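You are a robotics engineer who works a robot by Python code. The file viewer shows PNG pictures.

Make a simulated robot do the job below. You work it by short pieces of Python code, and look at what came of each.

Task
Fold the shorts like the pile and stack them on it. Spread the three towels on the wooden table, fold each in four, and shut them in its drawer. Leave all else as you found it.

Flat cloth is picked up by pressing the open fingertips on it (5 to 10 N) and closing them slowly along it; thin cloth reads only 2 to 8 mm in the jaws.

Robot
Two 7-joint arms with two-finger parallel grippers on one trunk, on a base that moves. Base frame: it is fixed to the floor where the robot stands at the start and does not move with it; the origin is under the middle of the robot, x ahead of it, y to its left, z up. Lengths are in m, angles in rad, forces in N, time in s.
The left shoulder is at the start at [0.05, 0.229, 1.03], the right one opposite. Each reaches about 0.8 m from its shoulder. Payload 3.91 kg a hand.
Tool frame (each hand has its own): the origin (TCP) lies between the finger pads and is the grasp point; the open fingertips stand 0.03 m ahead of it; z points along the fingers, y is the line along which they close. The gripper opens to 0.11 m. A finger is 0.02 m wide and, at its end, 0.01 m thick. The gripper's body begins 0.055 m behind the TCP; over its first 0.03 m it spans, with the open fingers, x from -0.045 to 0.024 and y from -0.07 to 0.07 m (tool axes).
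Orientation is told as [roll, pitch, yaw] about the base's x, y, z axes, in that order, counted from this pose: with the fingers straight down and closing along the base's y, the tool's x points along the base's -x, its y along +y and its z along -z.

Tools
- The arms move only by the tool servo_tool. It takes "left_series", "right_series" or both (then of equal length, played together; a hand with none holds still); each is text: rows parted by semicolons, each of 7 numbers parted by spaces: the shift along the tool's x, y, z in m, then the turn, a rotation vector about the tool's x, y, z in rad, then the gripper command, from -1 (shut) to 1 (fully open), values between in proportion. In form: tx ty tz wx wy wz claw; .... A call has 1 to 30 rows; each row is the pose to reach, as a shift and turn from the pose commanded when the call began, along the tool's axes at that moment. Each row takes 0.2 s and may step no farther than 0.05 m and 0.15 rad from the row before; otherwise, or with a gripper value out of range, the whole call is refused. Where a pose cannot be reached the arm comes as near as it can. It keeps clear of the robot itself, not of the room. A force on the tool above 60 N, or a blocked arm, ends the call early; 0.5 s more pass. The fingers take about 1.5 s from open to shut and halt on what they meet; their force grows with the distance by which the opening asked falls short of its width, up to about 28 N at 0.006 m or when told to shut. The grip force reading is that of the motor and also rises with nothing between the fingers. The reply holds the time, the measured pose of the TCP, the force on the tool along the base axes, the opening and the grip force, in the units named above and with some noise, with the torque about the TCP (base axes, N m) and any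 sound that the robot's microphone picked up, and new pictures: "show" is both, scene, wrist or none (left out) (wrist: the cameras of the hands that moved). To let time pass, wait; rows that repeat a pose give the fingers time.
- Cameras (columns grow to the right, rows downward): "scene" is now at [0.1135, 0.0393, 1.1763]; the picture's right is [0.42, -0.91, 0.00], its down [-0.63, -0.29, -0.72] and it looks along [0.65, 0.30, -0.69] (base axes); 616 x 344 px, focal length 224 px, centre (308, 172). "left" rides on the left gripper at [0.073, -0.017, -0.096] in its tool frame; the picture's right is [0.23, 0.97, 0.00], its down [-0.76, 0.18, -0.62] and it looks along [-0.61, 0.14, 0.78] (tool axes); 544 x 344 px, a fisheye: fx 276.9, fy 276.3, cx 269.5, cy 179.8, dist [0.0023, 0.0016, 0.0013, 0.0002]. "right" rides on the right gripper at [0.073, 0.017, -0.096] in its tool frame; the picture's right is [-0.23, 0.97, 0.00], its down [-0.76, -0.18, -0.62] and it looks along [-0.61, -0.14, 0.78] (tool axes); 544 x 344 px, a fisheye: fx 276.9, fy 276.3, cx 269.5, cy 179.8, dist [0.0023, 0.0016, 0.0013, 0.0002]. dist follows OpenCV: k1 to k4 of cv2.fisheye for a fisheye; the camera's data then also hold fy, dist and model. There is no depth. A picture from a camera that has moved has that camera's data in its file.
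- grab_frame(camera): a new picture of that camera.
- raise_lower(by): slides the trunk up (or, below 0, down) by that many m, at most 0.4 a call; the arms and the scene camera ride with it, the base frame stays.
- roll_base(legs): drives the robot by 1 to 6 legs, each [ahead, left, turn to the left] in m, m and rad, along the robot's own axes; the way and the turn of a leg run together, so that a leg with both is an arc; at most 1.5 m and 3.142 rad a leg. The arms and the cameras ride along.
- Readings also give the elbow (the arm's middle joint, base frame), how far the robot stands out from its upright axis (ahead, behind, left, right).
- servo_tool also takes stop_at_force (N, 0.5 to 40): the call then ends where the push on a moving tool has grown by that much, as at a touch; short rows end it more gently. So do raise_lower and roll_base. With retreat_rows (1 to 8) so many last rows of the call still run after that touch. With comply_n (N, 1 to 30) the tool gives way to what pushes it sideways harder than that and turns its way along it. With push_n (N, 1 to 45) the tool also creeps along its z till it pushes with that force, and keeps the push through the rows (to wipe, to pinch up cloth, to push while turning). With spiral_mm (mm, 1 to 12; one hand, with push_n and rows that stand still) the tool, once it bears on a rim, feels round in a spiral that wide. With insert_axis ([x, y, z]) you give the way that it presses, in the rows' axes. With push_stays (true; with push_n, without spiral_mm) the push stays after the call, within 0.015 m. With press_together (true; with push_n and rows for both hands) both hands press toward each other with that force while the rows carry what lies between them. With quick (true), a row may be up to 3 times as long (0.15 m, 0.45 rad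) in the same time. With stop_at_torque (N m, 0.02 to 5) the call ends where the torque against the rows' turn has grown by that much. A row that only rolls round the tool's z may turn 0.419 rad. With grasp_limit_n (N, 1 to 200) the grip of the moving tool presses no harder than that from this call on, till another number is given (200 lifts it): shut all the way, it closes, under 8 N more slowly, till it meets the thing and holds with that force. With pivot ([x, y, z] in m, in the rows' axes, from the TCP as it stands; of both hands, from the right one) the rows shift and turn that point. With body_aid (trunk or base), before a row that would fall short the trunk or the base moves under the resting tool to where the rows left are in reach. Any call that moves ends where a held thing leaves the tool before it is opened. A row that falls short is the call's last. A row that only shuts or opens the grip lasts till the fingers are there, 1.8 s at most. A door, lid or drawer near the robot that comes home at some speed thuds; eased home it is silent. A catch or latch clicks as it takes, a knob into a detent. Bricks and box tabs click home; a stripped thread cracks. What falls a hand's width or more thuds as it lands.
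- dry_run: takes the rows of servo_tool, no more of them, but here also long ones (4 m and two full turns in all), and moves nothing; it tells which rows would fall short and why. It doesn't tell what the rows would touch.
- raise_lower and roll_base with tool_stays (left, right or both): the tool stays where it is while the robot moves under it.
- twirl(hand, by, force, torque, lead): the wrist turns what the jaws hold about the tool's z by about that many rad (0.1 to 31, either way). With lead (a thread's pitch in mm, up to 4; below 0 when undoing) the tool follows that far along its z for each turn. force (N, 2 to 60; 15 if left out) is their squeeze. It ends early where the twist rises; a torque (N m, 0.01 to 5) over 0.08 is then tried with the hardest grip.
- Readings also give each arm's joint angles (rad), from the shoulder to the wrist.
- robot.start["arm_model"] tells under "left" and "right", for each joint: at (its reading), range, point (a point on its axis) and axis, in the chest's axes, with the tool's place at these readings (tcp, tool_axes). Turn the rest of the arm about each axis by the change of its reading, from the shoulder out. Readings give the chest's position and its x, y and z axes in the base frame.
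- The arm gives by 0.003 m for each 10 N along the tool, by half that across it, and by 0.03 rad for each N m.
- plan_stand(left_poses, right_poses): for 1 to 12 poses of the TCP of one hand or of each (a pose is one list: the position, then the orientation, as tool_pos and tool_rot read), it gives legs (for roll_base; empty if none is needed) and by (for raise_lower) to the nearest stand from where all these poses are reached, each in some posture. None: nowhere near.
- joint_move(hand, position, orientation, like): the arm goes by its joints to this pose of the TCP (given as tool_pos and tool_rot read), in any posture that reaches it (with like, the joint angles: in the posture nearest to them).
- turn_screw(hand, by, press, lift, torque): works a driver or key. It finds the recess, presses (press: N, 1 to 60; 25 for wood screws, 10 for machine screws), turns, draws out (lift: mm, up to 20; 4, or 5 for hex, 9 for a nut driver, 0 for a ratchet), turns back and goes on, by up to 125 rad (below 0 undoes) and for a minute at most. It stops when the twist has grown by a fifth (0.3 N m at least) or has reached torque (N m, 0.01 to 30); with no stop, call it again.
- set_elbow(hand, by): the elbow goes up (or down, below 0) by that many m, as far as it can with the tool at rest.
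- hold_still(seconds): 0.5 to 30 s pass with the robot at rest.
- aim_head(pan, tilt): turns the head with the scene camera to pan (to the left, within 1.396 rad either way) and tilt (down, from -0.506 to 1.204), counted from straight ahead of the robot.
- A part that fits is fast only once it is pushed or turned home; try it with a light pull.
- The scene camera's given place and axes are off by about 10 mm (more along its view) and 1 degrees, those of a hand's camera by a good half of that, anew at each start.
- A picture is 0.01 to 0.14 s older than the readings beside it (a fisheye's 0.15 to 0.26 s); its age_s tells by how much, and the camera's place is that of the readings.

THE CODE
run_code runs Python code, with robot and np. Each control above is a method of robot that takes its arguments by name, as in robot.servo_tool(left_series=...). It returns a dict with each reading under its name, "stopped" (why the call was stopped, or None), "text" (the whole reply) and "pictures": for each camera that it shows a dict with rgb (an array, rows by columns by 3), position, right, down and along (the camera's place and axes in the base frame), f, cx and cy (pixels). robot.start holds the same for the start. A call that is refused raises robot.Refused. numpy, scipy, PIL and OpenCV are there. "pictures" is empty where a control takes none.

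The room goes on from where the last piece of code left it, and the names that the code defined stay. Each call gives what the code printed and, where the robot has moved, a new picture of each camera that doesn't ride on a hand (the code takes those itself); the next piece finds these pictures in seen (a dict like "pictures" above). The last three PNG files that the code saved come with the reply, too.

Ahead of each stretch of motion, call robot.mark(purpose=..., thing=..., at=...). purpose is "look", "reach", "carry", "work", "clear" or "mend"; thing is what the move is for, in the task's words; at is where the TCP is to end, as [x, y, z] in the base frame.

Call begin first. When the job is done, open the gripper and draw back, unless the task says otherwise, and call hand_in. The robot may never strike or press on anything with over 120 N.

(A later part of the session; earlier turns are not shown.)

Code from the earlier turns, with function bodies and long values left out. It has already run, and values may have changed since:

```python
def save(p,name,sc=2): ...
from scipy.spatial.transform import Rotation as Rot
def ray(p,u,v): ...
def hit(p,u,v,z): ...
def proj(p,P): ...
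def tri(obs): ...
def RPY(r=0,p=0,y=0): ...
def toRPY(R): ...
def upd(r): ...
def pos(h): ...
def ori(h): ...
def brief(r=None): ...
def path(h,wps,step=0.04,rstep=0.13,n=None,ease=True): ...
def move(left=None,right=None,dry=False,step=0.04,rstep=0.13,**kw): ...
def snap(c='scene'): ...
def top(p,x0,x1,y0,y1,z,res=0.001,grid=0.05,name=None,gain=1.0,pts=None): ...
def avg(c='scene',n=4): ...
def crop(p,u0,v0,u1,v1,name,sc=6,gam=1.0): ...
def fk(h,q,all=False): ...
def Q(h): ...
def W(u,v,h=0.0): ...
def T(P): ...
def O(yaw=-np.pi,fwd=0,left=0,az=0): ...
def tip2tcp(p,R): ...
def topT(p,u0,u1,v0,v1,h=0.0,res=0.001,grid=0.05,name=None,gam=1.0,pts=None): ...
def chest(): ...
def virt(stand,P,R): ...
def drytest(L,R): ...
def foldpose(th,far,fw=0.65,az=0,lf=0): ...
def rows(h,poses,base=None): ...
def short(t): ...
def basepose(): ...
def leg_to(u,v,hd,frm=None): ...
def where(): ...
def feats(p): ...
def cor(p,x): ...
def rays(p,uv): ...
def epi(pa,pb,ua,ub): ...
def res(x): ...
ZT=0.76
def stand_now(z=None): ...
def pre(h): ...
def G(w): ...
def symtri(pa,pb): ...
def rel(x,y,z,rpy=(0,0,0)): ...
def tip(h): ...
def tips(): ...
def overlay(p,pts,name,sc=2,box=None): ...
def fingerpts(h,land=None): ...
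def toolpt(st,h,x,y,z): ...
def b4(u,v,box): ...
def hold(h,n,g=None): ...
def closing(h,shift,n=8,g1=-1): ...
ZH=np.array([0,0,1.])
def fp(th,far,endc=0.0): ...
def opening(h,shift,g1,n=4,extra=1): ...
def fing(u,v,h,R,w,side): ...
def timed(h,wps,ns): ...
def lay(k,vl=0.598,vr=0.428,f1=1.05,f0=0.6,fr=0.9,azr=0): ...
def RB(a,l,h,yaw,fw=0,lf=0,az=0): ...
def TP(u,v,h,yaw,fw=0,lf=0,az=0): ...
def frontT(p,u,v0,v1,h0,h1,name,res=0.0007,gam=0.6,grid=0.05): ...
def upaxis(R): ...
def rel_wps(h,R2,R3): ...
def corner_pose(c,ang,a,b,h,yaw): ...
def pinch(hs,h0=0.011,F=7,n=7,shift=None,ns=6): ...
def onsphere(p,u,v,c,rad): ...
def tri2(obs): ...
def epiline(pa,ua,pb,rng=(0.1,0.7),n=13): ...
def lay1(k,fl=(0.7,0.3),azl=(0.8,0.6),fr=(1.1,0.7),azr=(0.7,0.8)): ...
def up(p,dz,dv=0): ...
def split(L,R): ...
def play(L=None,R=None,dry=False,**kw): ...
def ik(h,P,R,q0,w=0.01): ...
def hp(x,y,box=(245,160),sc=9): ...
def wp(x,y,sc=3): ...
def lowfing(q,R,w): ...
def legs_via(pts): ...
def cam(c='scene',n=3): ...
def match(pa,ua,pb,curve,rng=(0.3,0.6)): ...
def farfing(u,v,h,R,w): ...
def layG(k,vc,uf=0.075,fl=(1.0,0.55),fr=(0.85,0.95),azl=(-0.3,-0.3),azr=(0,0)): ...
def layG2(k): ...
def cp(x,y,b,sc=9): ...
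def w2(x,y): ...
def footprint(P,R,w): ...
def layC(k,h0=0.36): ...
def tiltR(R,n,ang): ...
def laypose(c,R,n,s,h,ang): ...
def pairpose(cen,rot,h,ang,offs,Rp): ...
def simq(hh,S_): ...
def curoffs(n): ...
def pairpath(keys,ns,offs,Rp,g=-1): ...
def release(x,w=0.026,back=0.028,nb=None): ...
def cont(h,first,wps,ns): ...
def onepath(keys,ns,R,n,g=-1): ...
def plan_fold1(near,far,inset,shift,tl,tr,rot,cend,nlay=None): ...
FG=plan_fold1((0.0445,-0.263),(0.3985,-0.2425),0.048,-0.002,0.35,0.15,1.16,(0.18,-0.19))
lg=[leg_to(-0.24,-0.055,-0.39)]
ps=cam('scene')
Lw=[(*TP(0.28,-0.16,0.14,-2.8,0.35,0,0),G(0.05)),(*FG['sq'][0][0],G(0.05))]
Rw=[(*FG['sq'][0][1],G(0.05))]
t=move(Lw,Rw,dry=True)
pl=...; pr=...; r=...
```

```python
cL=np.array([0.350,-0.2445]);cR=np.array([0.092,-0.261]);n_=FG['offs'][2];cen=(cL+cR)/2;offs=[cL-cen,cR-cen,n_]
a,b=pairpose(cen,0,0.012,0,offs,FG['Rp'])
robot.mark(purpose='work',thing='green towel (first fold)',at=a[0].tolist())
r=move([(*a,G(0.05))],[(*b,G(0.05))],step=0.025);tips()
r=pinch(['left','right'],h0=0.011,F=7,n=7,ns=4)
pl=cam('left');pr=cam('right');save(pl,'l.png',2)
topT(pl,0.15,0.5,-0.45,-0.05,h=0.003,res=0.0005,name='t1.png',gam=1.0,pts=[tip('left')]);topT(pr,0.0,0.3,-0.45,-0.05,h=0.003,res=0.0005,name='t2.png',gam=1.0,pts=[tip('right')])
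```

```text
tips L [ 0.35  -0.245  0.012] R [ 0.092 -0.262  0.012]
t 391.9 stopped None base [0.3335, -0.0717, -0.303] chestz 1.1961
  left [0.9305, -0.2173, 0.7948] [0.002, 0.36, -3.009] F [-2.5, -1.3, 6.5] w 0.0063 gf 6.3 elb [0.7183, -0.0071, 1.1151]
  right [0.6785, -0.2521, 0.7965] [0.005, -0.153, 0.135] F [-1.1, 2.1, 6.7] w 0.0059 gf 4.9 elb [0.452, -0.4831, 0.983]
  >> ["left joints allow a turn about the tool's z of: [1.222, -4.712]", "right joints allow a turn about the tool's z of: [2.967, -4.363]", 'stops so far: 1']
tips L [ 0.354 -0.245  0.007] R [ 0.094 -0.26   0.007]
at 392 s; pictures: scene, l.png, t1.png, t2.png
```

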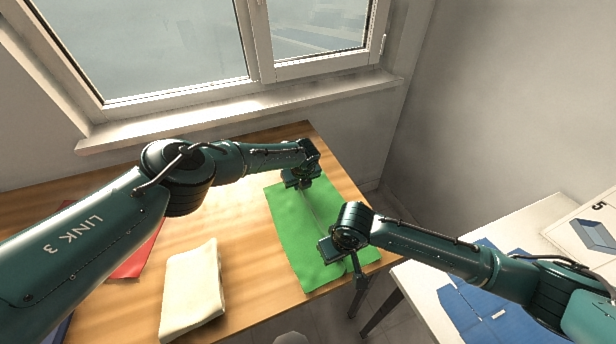

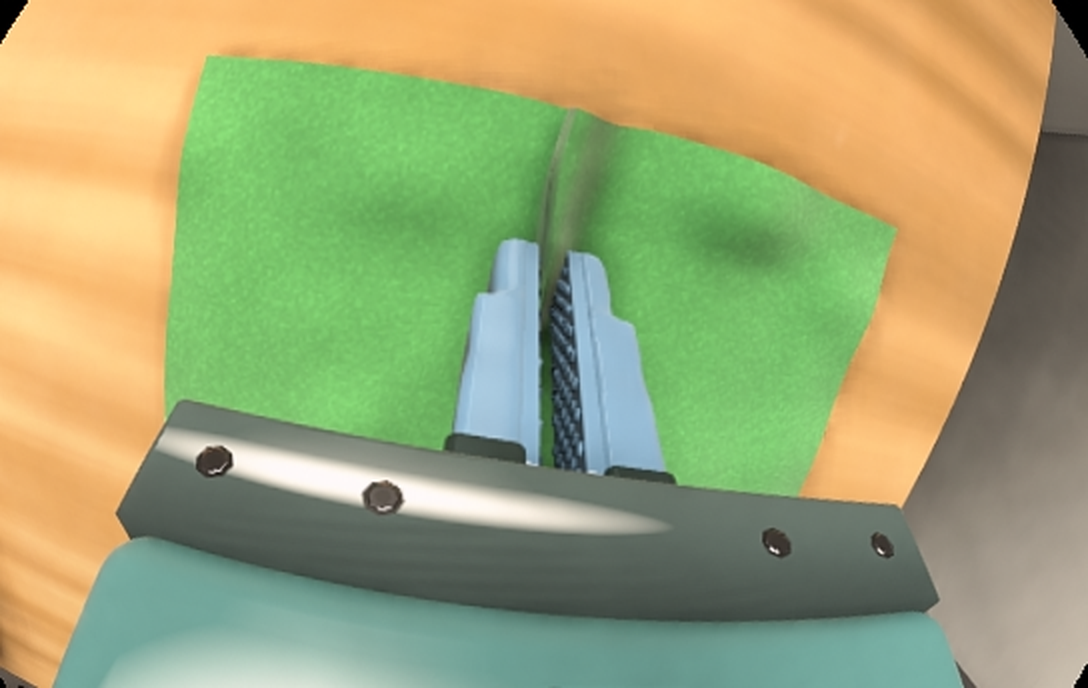

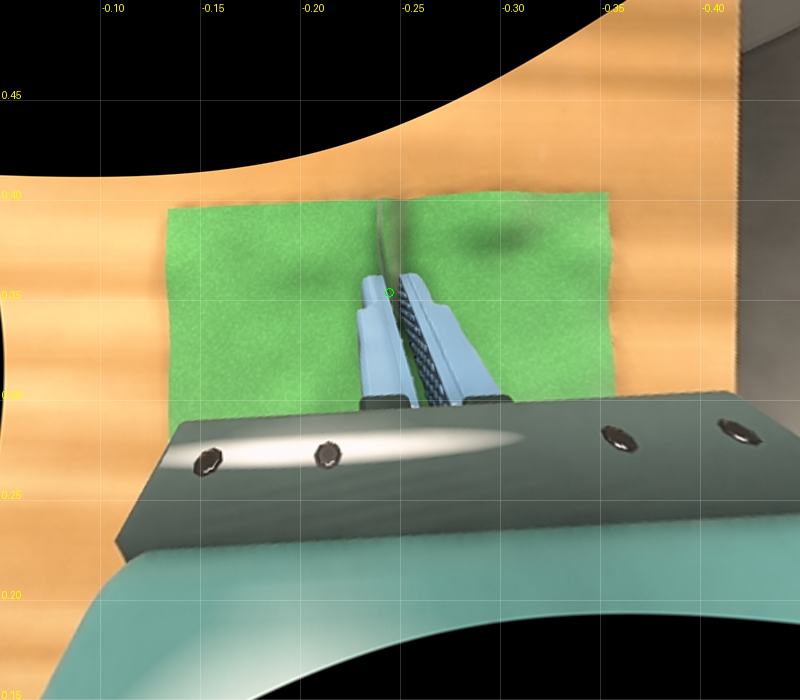

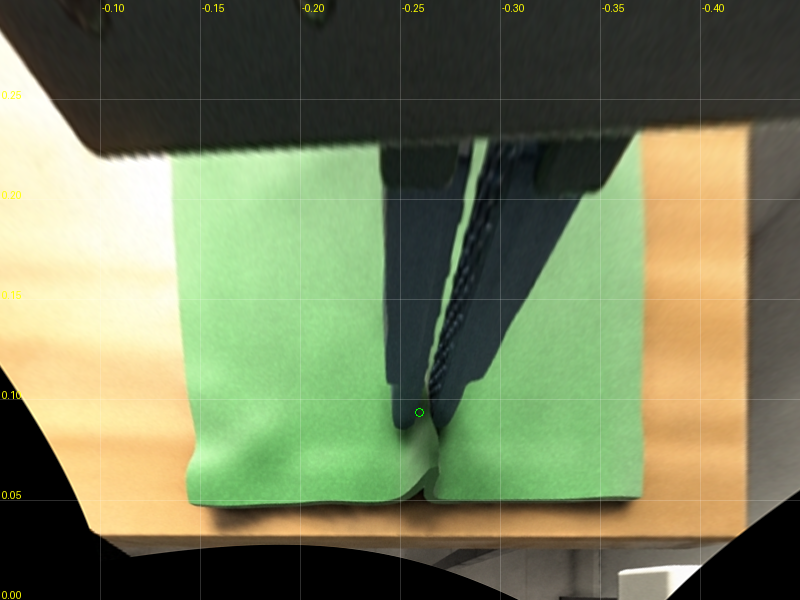

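```python
cen,offs,Rp=curoffs(n_);rot=1.16;nl=FG['nl'];ce=np.array([0.18,-0.195]);print(nl)
st0=ce-0.124*nl
L1,R1_=pairpath([(cen,0,0.007,0),(cen,0,0.012,0),(cen,0,0.11,0),((cen+st0)/2,rot*0.5,0.15,0),(st0,rot,0.14,0.05)],[1,5,5,6],offs,Rp)
Lk,Rk=pairpath([(st0,rot,0.14,0.05),(ce-0.103*nl,rot,0.112,0.15),(ce-0.052*nl,rot,0.062,0.48),(ce,rot,0.018,0.78)],[2,4,5],offs,Rp)
mid_=ce-0.05*nl;azs=np.arctan2(-nl[1],-nl[0]);print(mid_,azs)
L_=cont('left',Lk,release(Lk[-1])+[(*TP(0.215,-0.09,0.10,-2.1,0.35,0.1,azs),G(0.04)),(*TP(mid_[0],mid_[1]+0.01,0.10,-2.85,0.1,0,azs),G(0.06)),(*TP(mid_[0],mid_[1],0.06,-np.pi,0,0,azs),G(0.06))],[2,2,2,4,5,3])
R_=cont('right',Rk,release(Rk[-1])+[(*TP(0.11,-0.34,0.11,np.pi/2,0.5,0.15,azs),G(0.04)),(*TP(0.1,-0.40,0.17,np.pi/2,0.35,0.1,azs),G(0.05)),(*TP(0.1,-0.41,0.18,np.pi/2,0.35,0.1,azs),G(0.05))],[2,2,2,4,5,3])
t=play(L1+Lk,R1_+Rk,dry=True);t2=drytest([L1[-1]]+L_[::2],[R1_[-1]]+R_[::2]);print(short(t2))
if 'every row' in str(t) and 'every row' in t2:
    robot.mark(purpose='work',thing='green towel (first fold)',at=Lk[-1][0].tolist())
    r=play(L1,R1_);brief();tips()
    if min(r['left_grip_width'],r['right_grip_width'])>0.002 and not r['stopped']:
        p0=cam('scene',1);save(p0,'s0.png',2)
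        r=play(Lk,Rk);brief();tips()
        robot.mark(purpose='clear',thing='green towel (first fold)',at=L_[-1][0].tolist())
        r=play(L_[len(Lk):],R_[len(Rk):]);brief();tips()
        pl=cam('left');topT(pl,0.05,0.42,-0.45,0.05,h=0.007,res=0.0006,name='t.png',gam=1.0,pts=[tip('left')])
        pr=cam('right');save(pr,'r.png',2)
```

```text
[-0.938  0.346]
[ 0.227 -0.212] -0.3529513260513644
dry: every row is in reach
every row is in reach
t 396.0 stopped None base [0.3335, -0.0717, -0.303] chestz 1.1961
  left [0.9153, -0.0976, 0.9235] [0.044, 0.359, -1.833] F [-1.3, -2.1, -2.0] w 0.0053 gf 4.8 elb [0.7569, 0.0809, 1.223]
  right [0.8457, -0.3439, 0.9268] [-0.047, -0.148, 1.304] F [-1.1, 0.9, -0.4] w 0.0053 gf 3.6 elb [0.5489, -0.4739, 1.0879]
  >> ["left joints allow a turn about the tool's z of: [2.269, -3.665]", "right joints allow a turn about the tool's z of: [4.538, -2.094]", 'stops so far: 1']
tips L [ 0.342 -0.115  0.135] R [ 0.252 -0.361  0.137]
t 399.2 stopped None base [0.3335, -0.0717, -0.303] chestz 1.1962
  left [0.7765, -0.06, 0.7978] [0.822, 0.255, -1.587] F [-0.9, -2.0, -0.6] w 0.0053 gf 3.9 elb [0.7491, 0.122, 1.1039]
  right [0.7066, -0.304, 0.7991] [-0.78, -0.11, 1.402] F [-0.4, 0.4, -0.3] w 0.0053 gf 3.2 elb [0.3849, -0.5248, 0.99]
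  >> ["left joints allow a turn about the tool's z of: [3.84, -3.665]", "right joints allow a turn about the tool's z of: [3.142, -3.84]", 'stops so far: 1']
tips L [ 0.224 -0.073  0.018] R [ 0.134 -0.317  0.018]
t 404.4 stopped None base [0.3335, -0.0717, -0.303] chestz 1.197
  left [0.8122, -0.1935, 0.85] [0.003, -0.007, 2.866] F [-2.0, -2.3, -2.3] w 0.0597 gf 0.0 elb [0.7549, 0.0679, 1.1771]
  right [0.6919, -0.4014, 0.9675] [-0.354, -0.1, 1.32] F [-0.7, 0.9, -0.1] w 0.0502 gf 0.2 elb [0.392, -0.588, 1.0979]
  >> ["left joints allow a turn about the tool's z of: [0.873, -5.061]", "right joints allow a turn about the tool's z of: [4.014, -2.443]", 'stops so far: 1']
tips L [ 0.227 -0.212  0.06 ] R [ 0.102 -0.411  0.18 ]
at 404 s; pictures: scene, s0.png, t.png, r.png
```

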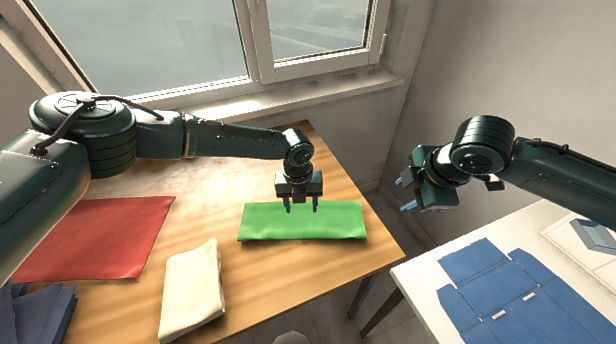

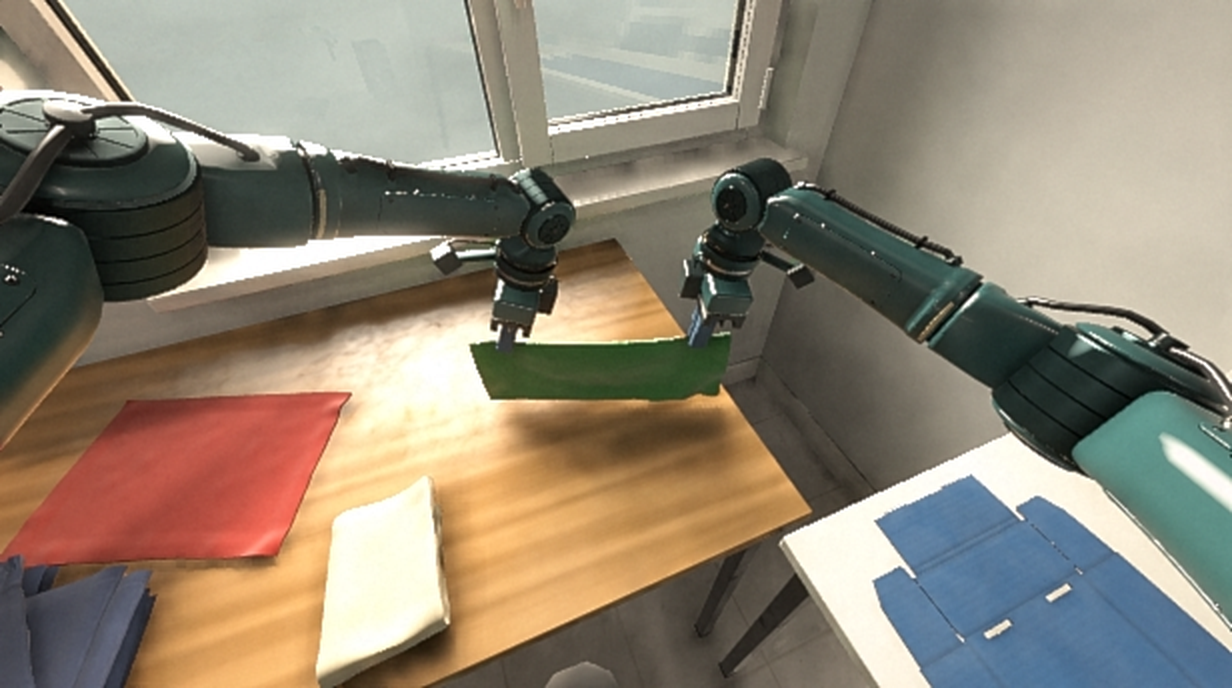

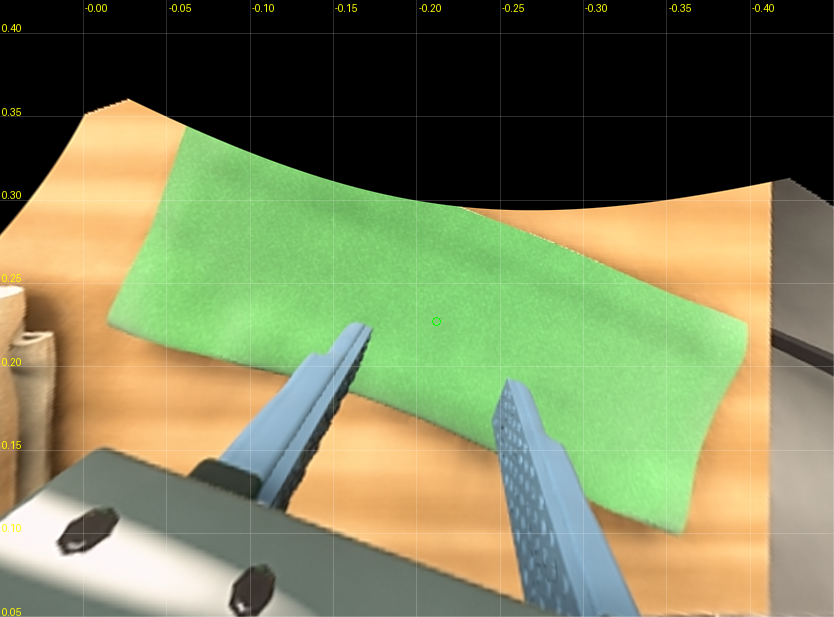

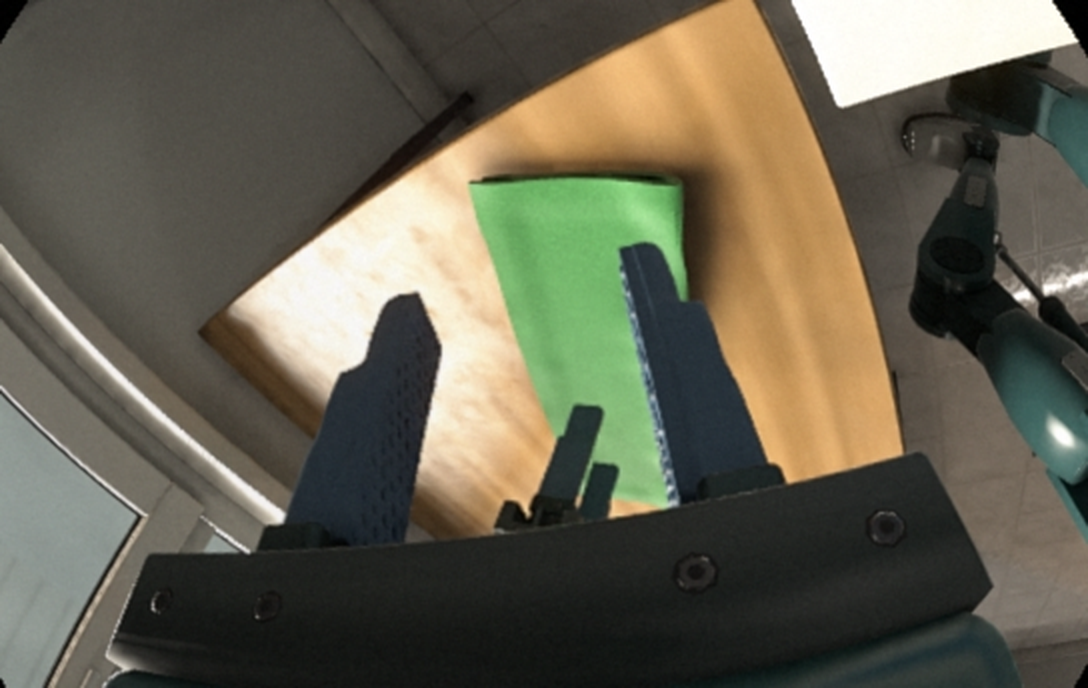

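```python
c2=np.array([0.2295,-0.2225])
P_,Rm=TP(c2[0],c2[1],0.014,-np.pi,0.0,0,azs)
robot.mark(purpose='work',thing='green towel (second fold)',at=P_.tolist())
r=move([(P_+ZH*0.018,Rm,G(0.06)),(P_,Rm,G(0.06))],step=0.025);tips()
r=pinch(['left'],h0=0.012,F=8,n=8,ns=4)
pl=cam('left');save(pl,'l.png',2);topT(pl,0.05,0.42,-0.45,0.05,h=0.007,res=0.0006,name='t.png',gam=1.0,pts=[tip('left')])
```

```text
tips L [ 0.23  -0.223  0.014] R [ 0.101 -0.41   0.18 ]
t 408.5 stopped None base [0.3335, -0.0717, -0.303] chestz 1.1968
  left [0.817, -0.2043, 0.7953] [-0.005, 0.002, 2.875] F [-2.2, 0.9, 8.1] w 0.0119 gf 26.8 elb [0.744, 0.0449, 1.1341]
  right [0.6909, -0.4007, 0.968] [-0.354, -0.1, 1.32] F [-0.7, 0.6, -0.2] w 0.0502 gf 0.1 elb [0.392, -0.588, 1.0979]
  >> ["left joints allow a turn about the tool's z of: [0.873, -5.061]", 'stops so far: 1']
tips L [ 0.231 -0.223  0.005] R [ 0.101 -0.41   0.18 ]
at 409 s; pictures: scene, l.png, t.png
```

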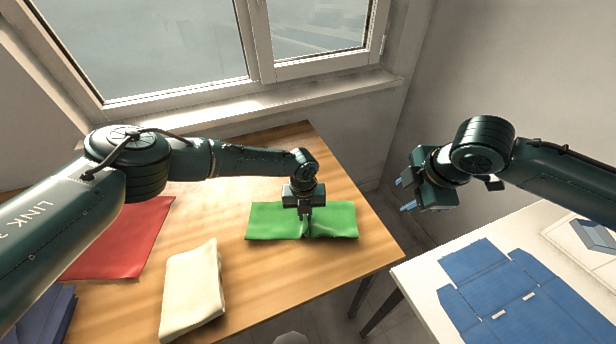

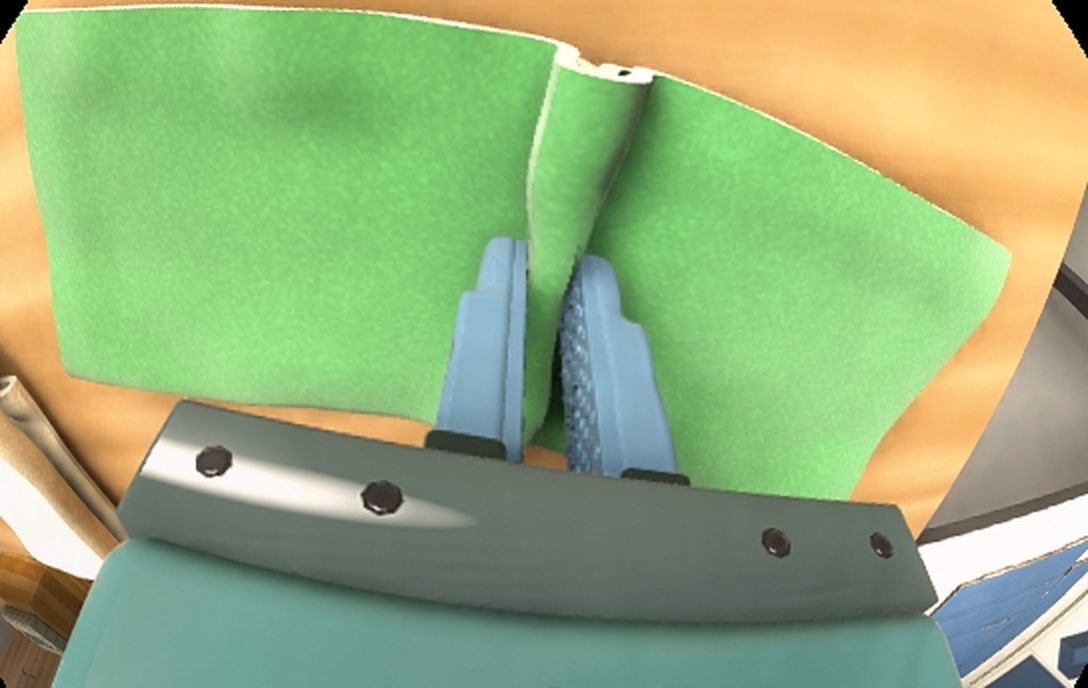

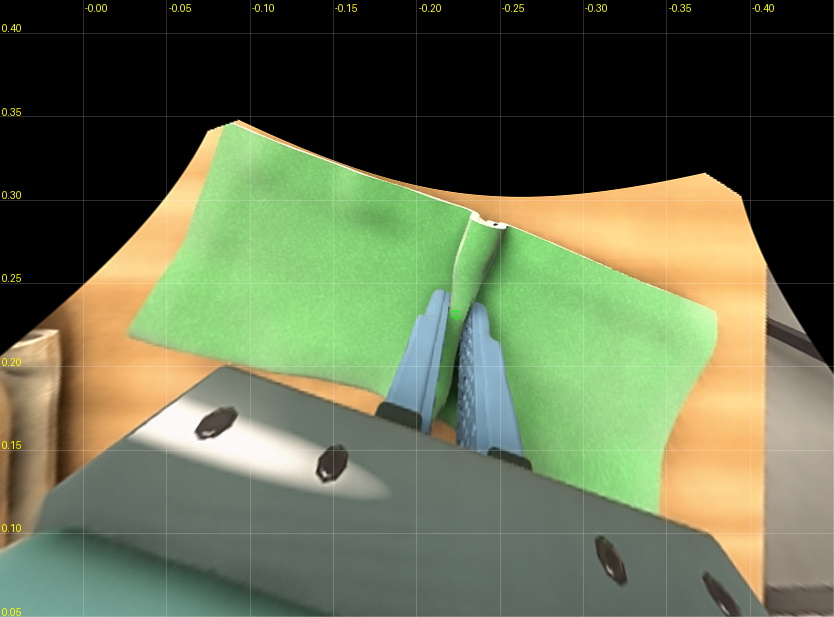

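```python
c2=tip('left')[:2];R2=O(-np.pi,0,0,azs);n2=np.array([-np.sin(azs),np.cos(azs)]);ro=np.pi/2-azs;vv=-0.07
L1=onepath([(c2,0,0.006,0),(c2,0,0.012,0),(c2,0,0.14,0),((0.262,-0.15),ro*0.45,0.205,0),((0.288,vv),ro,0.195,0.05)],[1,6,7,9],R2,n2)
Lk=onepath([((0.288,vv),ro,0.195,0.05),((0.28,vv),ro,0.166,0.1),((0.232,vv),ro,0.135,0.25),((0.162,vv),ro,0.074,0.55),((0.105,vv),ro,0.024,0.8)],[2,3,5,5],R2,n2)
L_=cont('left',Lk,release(Lk[-1],w=0.038,back=0.033)+[(*TP(0.1,-0.04,0.12,-np.pi/2,0.45,-0.1,0),G(0.04)),(*TP(0.15,0.04,0.17,-np.pi/2-0.2,0.3,0,0),G(0.05))],[2,2,2,4,4])
t=drytest(L1[::3]+L_[::2],None);print(short(t))
if 'every row' in t:
    robot.mark(purpose='work',thing='green towel (second fold)',at=Lk[-1][0].tolist())
    r=play(L1);brief();tips()
    if r['left_grip_width']>0.006 and not r['stopped']:
        p0=cam('scene',1);save(p0,'s0.png',2)
        r=play(Lk);brief();tips()
        robot.mark(purpose='clear',thing='green towel',at=L_[-1][0].tolist())
        r=play(L_[len(Lk):]);brief();tips()
        pl=cam('left',5);save(pl,'l.png',2);topT(pl,0.0,0.34,-0.2,0.22,h=0.008,res=0.0005,name='t.png',gam=1.0,grid=0.02)
```

```text
left hand would fall short: row 22, 23 (row 22: joint 4 at its end (1 is at the shoulder); short by 0.038 m and 0.105 rad; the last pose is in reach w
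at 409 s; pictures: scene
```

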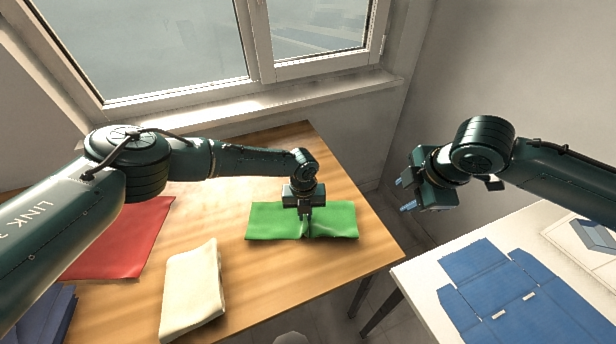

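```python
L_=cont('left',Lk,release(Lk[-1],w=0.038,back=0.033)+[(*TP(0.115,-0.06,0.11,-np.pi/2,0.35,-0.1,0),G(0.04)),(*TP(0.2,0.04,0.15,-np.pi/2-0.2,0.15,-0.1,0),G(0.05))],[2,2,2,4,5])
t=drytest(L1[::3]+L_[::2],None);print(short(t))
if 'every row' in t:
    robot.mark(purpose='work',thing='green towel (second fold)',at=Lk[-1][0].tolist())
    r=play(L1);brief();tips()
    if r['left_grip_width']>0.006 and not r['stopped']:
        p0=cam('scene',1);save(p0,'s0.png',2)
        r=play(Lk);brief();tips()
        robot.mark(purpose='clear',thing='green towel',at=L_[-1][0].tolist())
        r=play(L_[len(Lk):]);brief();tips()
        pl=cam('left',5);save(pl,'l.png',2);topT(pl,0.0,0.34,-0.2,0.22,h=0.008,res=0.0005,name='t.png',gam=1.0,grid=0.02)
```

```text
every row is in reach
t 413.8 stopped None base [0.3335, -0.0717, -0.303] chestz 1.1958
  left [0.8599, -0.0465, 0.9796] [0.046, -0.003, -1.501] F [-1.2, -1.7, -1.5] w 0.0079 gf 25.7 elb [0.7421, 0.2141, 1.272]
  right [0.6915, -0.4011, 0.9675] [-0.354, -0.1, 1.32] F [-0.9, 0.8, -0.2] w 0.0502 gf 0.1 elb [0.392, -0.5881, 1.0971]
  >> ["left joints allow a turn about the tool's z of: [2.793, -3.316]", 'stops so far: 1']
tips L [ 0.288 -0.069  0.19 ] R [ 0.101 -0.41   0.18 ]
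t 418.5 stopped None base [0.3335, -0.0717, -0.303] chestz 1.196
  left [0.6581, -0.0633, 0.804] [0.805, -0.002, -1.487] F [-0.8, -1.5, -0.3] w 0.0076 gf 24.8 elb [0.7369, 0.072, 1.0869]
  right [0.6915, -0.401, 0.9674] [-0.354, -0.1, 1.32] F [-0.4, 0.7, 0.0] w 0.0502 gf 0.1 elb [0.392, -0.5891, 1.1001]
  >> ["left joints allow a turn about the tool's z of: [4.363, -2.967]", 'stops so far: 1']
tips L [ 0.105 -0.07   0.023] R [ 0.101 -0.41   0.179]
t 422.3 stopped None base [0.3335, -0.0717, -0.303] chestz 1.1973
  left [0.7608, 0.0592, 0.939] [0.166, -0.073, -1.7] F [-1.4, -2.0, -1.1] w 0.0505 gf 0.1 elb [0.669, 0.353, 1.225]
  right [0.6915, -0.4008, 0.9675] [-0.354, -0.1, 1.32] F [-0.5, 0.7, -0.4] w 0.0502 gf 0.1 elb [0.3919, -0.5892, 1.1008]
  >> ["left joints allow a turn about the tool's z of: [2.793, -3.142]", 'stops so far: 1']
tips L [0.2   0.041 0.149] R [ 0.101 -0.41   0.18 ]
at 422 s; pictures: scene, s0.png, l.png, t.png
```

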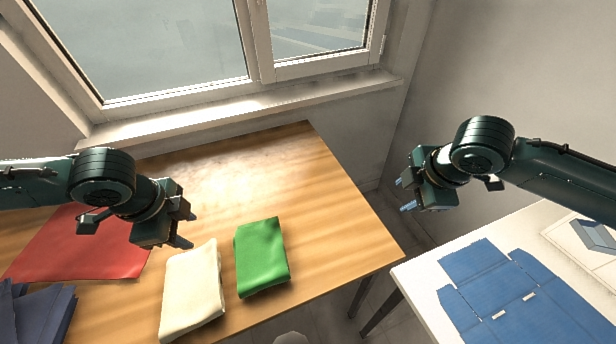

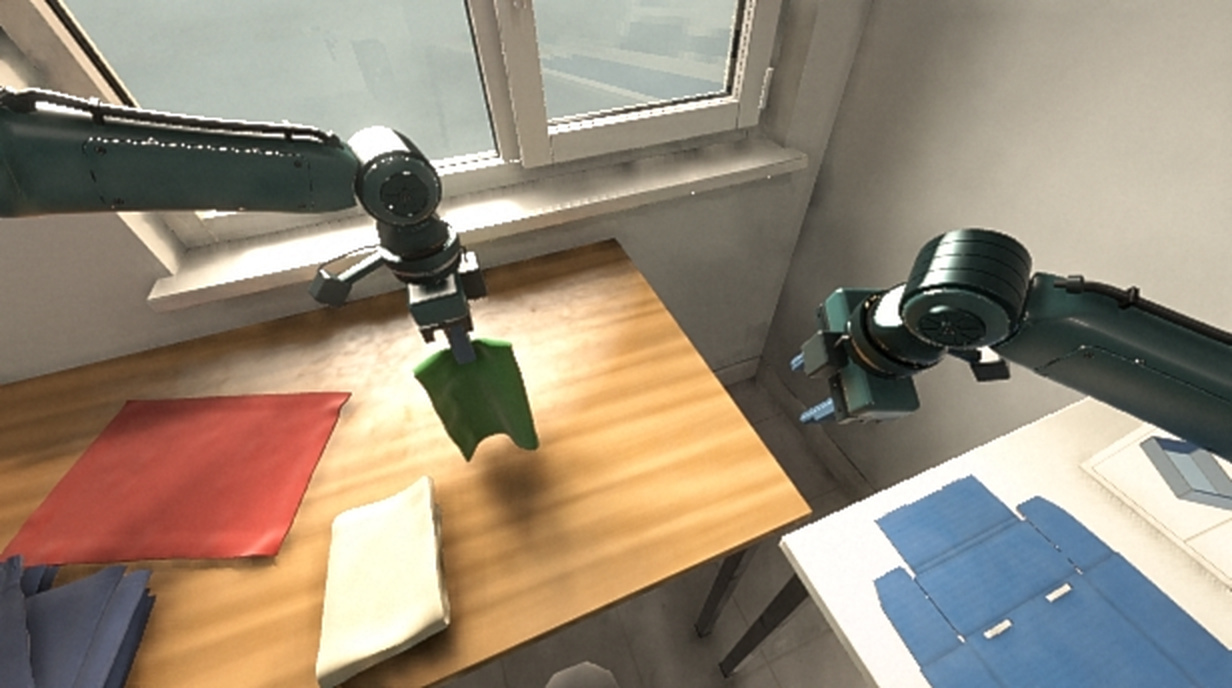

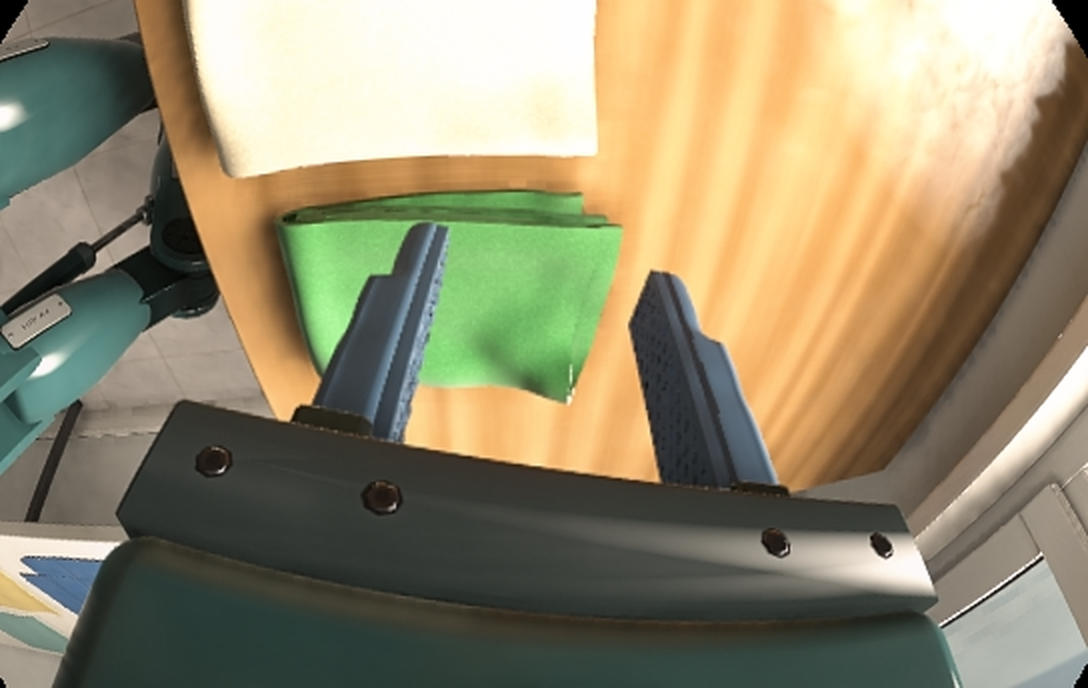

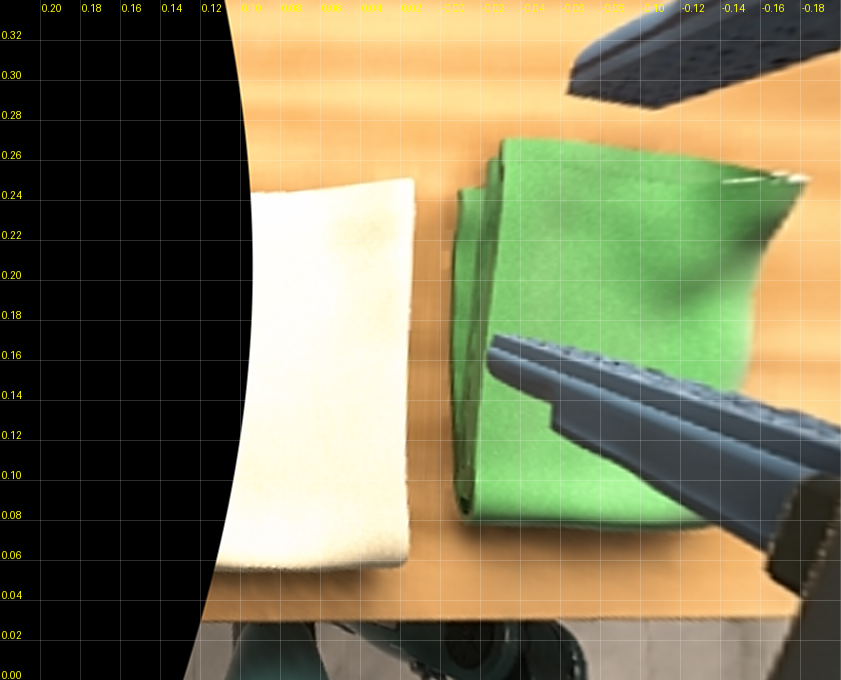

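```python
PLg=pl
ps=cam('scene',6);crop(ps,205,200,315,315,'c.png',8,0.7)
pr=cam('right',6);save(pr,'r.png',2)
crop(pl,130,80,330,215,'c2.png',6,0.9)
```

```text
at 422 s; pictures: c.png, r.png, c2.png
```

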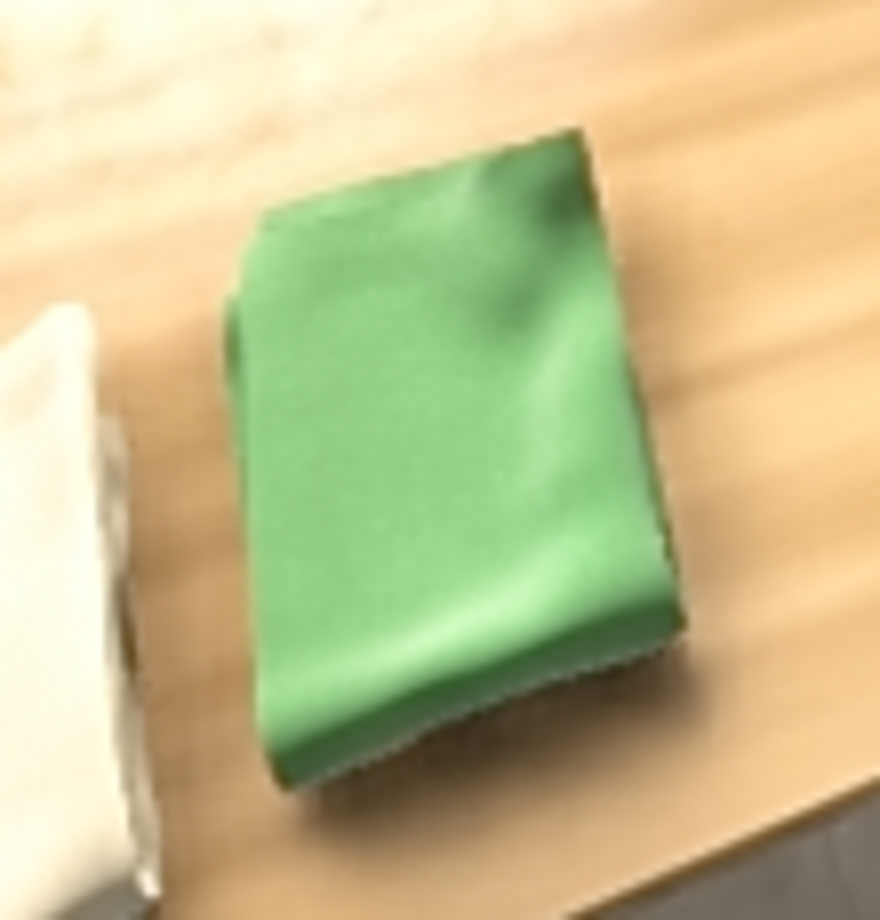

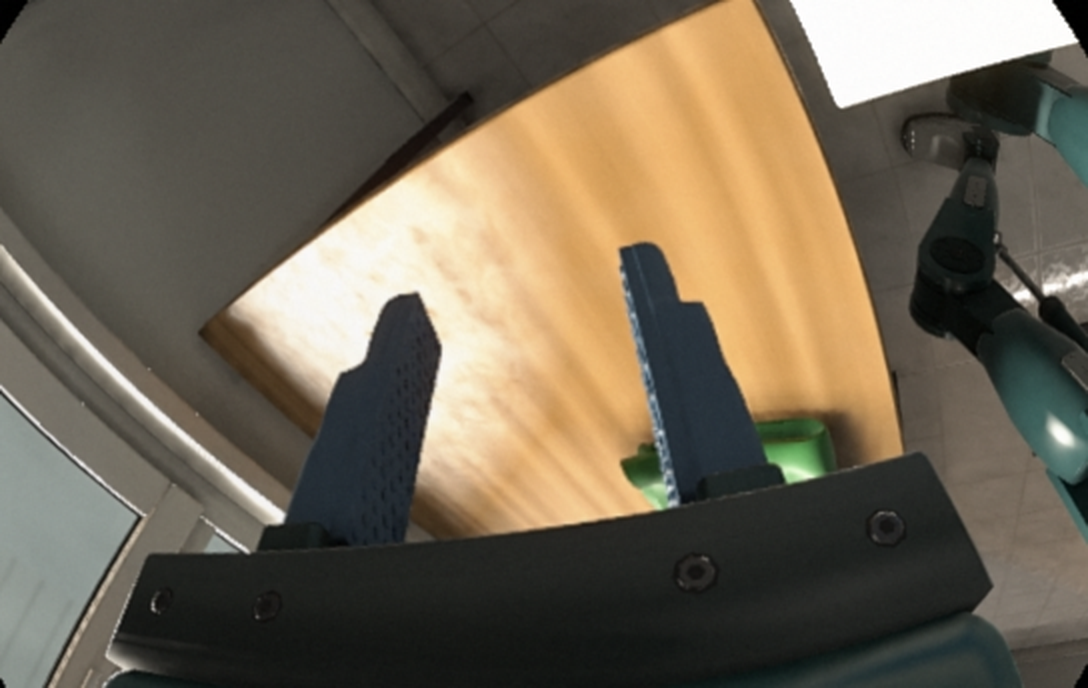

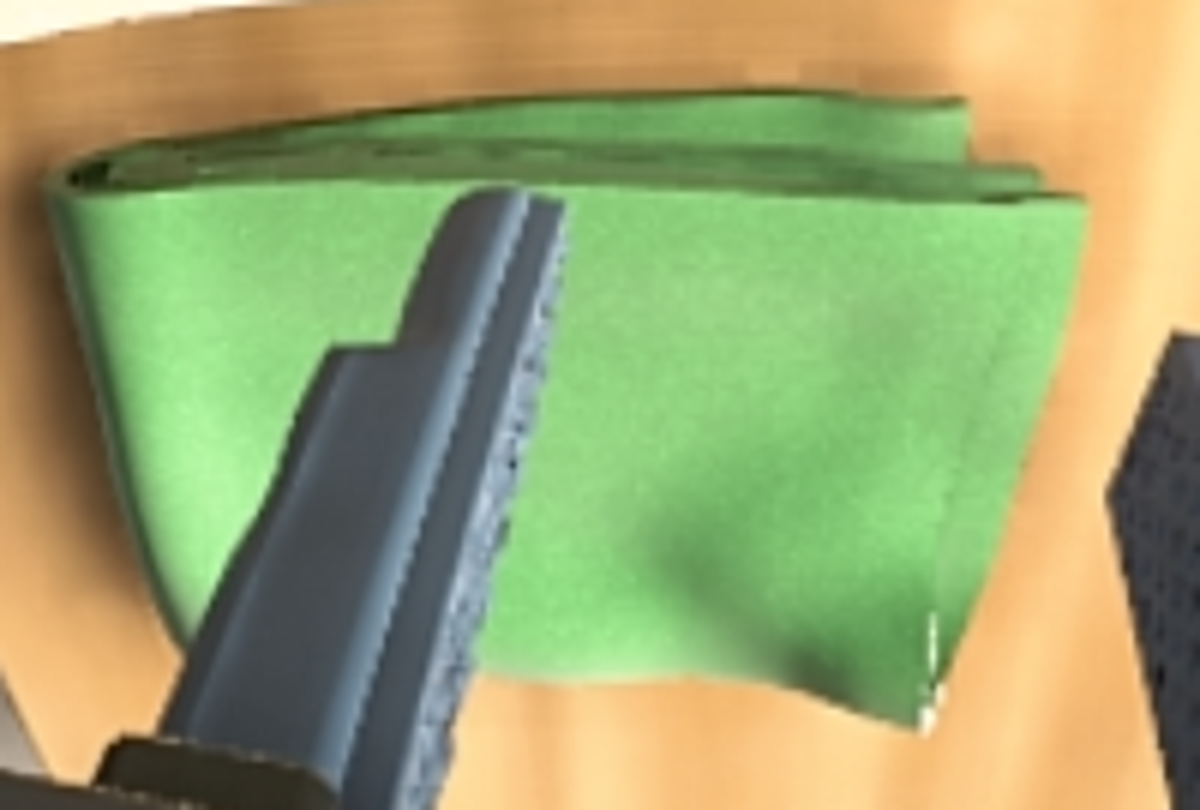

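```python
def plan_red(cl,cr,d,tl,tr,sh=0.0,ang=0.5):
    az=np.arctan2(d[1],d[0]);n=np.array([-d[1],d[0]]);cl,cr=np.array(cl),np.array(cr);cen=(cl+cr)/2
    Rp=(O(-np.pi,tl,0,az),O(0,tr,0,az));offs=[cl-cen,cr-cen,n];ce=cen+0.03*n-sh*d
    key=[(cen,0,0.05,0),(cen,0,0.005,0),(cen,0,0.1,0.15),(ce-0.124*n,0,0.14,0.45),(ce-0.103*n,0,0.112,0.45),(ce-0.05*n,0,0.062,ang),(ce,0,0.018,ang),(ce+0.028*n,0,0.03,ang)]
    return dict(cen=cen,offs=offs,Rp=Rp,key=key,ce=ce,sq=[pairpose(*k,offs,Rp) for k in key])
dR=np.array([0.346,0.938])
FR=plan_red((0.449,0.462),(0.362,0.226),dR,0.0,0.35,sh=0.04,ang=0.55)
for st_ in[(-0.225,0.30,-0.25,1.196),(-0.225,0.30,-0.25,1.14),(-0.225,0.33,-0.27,1.14),(-0.225,0.33,-0.27,1.10)]:
    L_=[(*virt(st_,*x[0]),0) for x in FR['sq']];R_=[(*virt(st_,*x[1]),0) for x in FR['sq']]
    print(st_,short(drytest(L_,R_)))
    print([(e,q[3]) for e,q in simq('left',L_)],'\n',[(e,q[3]) for e,q in simq('right',R_)])
    a2=-0.353;R2=O(0,0.35,0,a2);n2=np.array([-np.sin(a2),np.cos(a2)]);ro=np.pi/2-a2
    S_=[pairpose(*k,[np.zeros(2),np.zeros(2),n2],(R2,R2))[0] for k in[((0.41,0.3),0,0.06,0),((0.41,0.3),0,0.005,0),((0.41,0.3),0,0.14,0),((0.35,0.28),ro/2,0.2,0),((0.285,0.255),ro,0.19,0.05),((0.162,0.255),ro,0.07,0.55),((0.11,0.255),ro,0.022,0.8),((0.075,0.255),ro,0.04,0.8)]]
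    print('  fold2',short(drytest(None,[(*virt(st_,*x),0) for x in S_])))
```

```text
(-0.225, 0.3, -0.25, 1.196) right hand would fall short: row 2 (row 2: the arm is stretched; short by 0.02 m and 0.0 rad; another posture of the arm reaches the last pose; with b
[(0.0, 0.6), (0.0, 0.32), (0.0, 1.02), (0.0, 0.89), (0.0, 1.01), (0.0, 1.33), (0.0, 1.47), (0.0, 1.62)] 
 [(0.0, 0.46), (0.006, 0.13), (0.0, 0.92), (0.0, 0.85), (0.0, 0.96), (0.0, 1.24), (0.0, 1.36), (0.0, 1.5)]
  fold2 right hand would fall short: row 1, 2, 3, 4 (row 1: joint 2 at its end (1 is at the shoulder); short by 0.048 m and 0.192 rad; another posture of the 
(-0.225, 0.3, -0.25, 1.14) every row is in reach
[(0.0, 0.76), (0.0, 0.64), (0.0, 1.09), (0.0, 0.95), (0.0, 1.08), (0.0, 1.43), (0.0, 1.59), (0.0, 1.73)] 
 [(0.0, 0.67), (0.0, 0.51), (0.0, 1.0), (0.0, 0.92), (0.0, 1.04), (0.0, 1.36), (0.0, 1.49), (0.0, 1.62)]
  fold2 right hand would fall short: row 1, 2, 3, 4 (row 1: joint 2 at its end (1 is at the shoulder); short by 0.039 m and 0.157 rad; another posture of the 
(-0.225, 0.33, -0.27, 1.14) every row is in reach
[(0.0, 0.77), (0.0, 0.66), (0.0, 1.1), (0.0, 0.94), (0.0, 1.08), (0.0, 1.43), (0.0, 1.6), (0.0, 1.74)] 
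 [(0.0, 0.66), (0.0, 0.5), (0.0, 1.0), (0.0, 0.9), (0.0, 1.03), (0.0, 1.35), (0.0, 1.5), (0.0, 1.63)]
  fold2 right hand would fall short: row 1, 2, 3, 4 (row 1: joint 2 at its end (1 is at the shoulder); short by 0.03 m and 0.122 rad; another posture of the a
(-0.225, 0.33, -0.27, 1.1) every row is in reach
[(0.0, 0.83), (0.0, 0.76), (0.0, 1.12), (0.0, 0.95), (0.0, 1.1), (0.0, 1.48), (0.0, 1.66), (0.0, 1.8)] 
 [(0.0, 0.74), (0.0, 0.65), (0.0, 1.03), (0.0, 0.92), (0.0, 1.06), (0.0, 1.41), (0.0, 1.57), (0.0, 1.7)]
  fold2 right hand would fall short: row 1, 2, 3, 4 (row 1: joint 2 at its end (1 is at the shoulder); short by 0.023 m and 0.087 rad; another posture of the
at 422 s; pictures: scene
```

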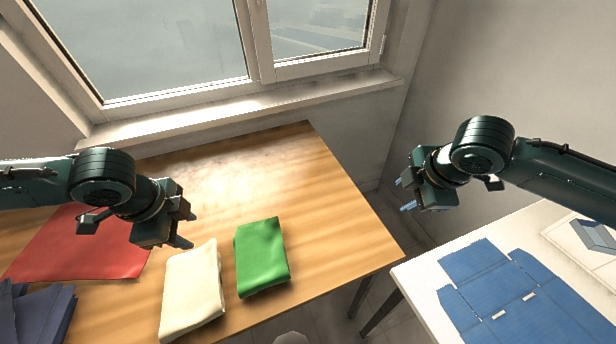

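```python
robot.mark(purpose='reach',thing='red towel (first fold)',at=FR['sq'][0][0][0].tolist())
lg=[leg_to(-0.227,0.31,-0.25)];print(lg)
r=upd(robot.roll_base(legs=lg));where();print(r['stopped']);tips()
ps=cam('scene',5);save(ps,'s.png',2);topT(ps,0.0,0.65,-0.2,0.72,h=0.003,res=0.0008,name='t.png',gam=0.9)
pr=cam('right',4);save(pr,'r.png',2)
```

```text
[[-0.10216222337528356, 0.3476867396112238, 0.1381010077499515]]
stand u,v,hd,z -0.23 0.31 -0.251 1.1971 odo [0.316, 0.2887, -0.17]
None
tips L [0.192 0.461 0.15 ] R [0.156 0.002 0.179]
at 426 s; pictures: scene, s.png, t.png, r.png
```

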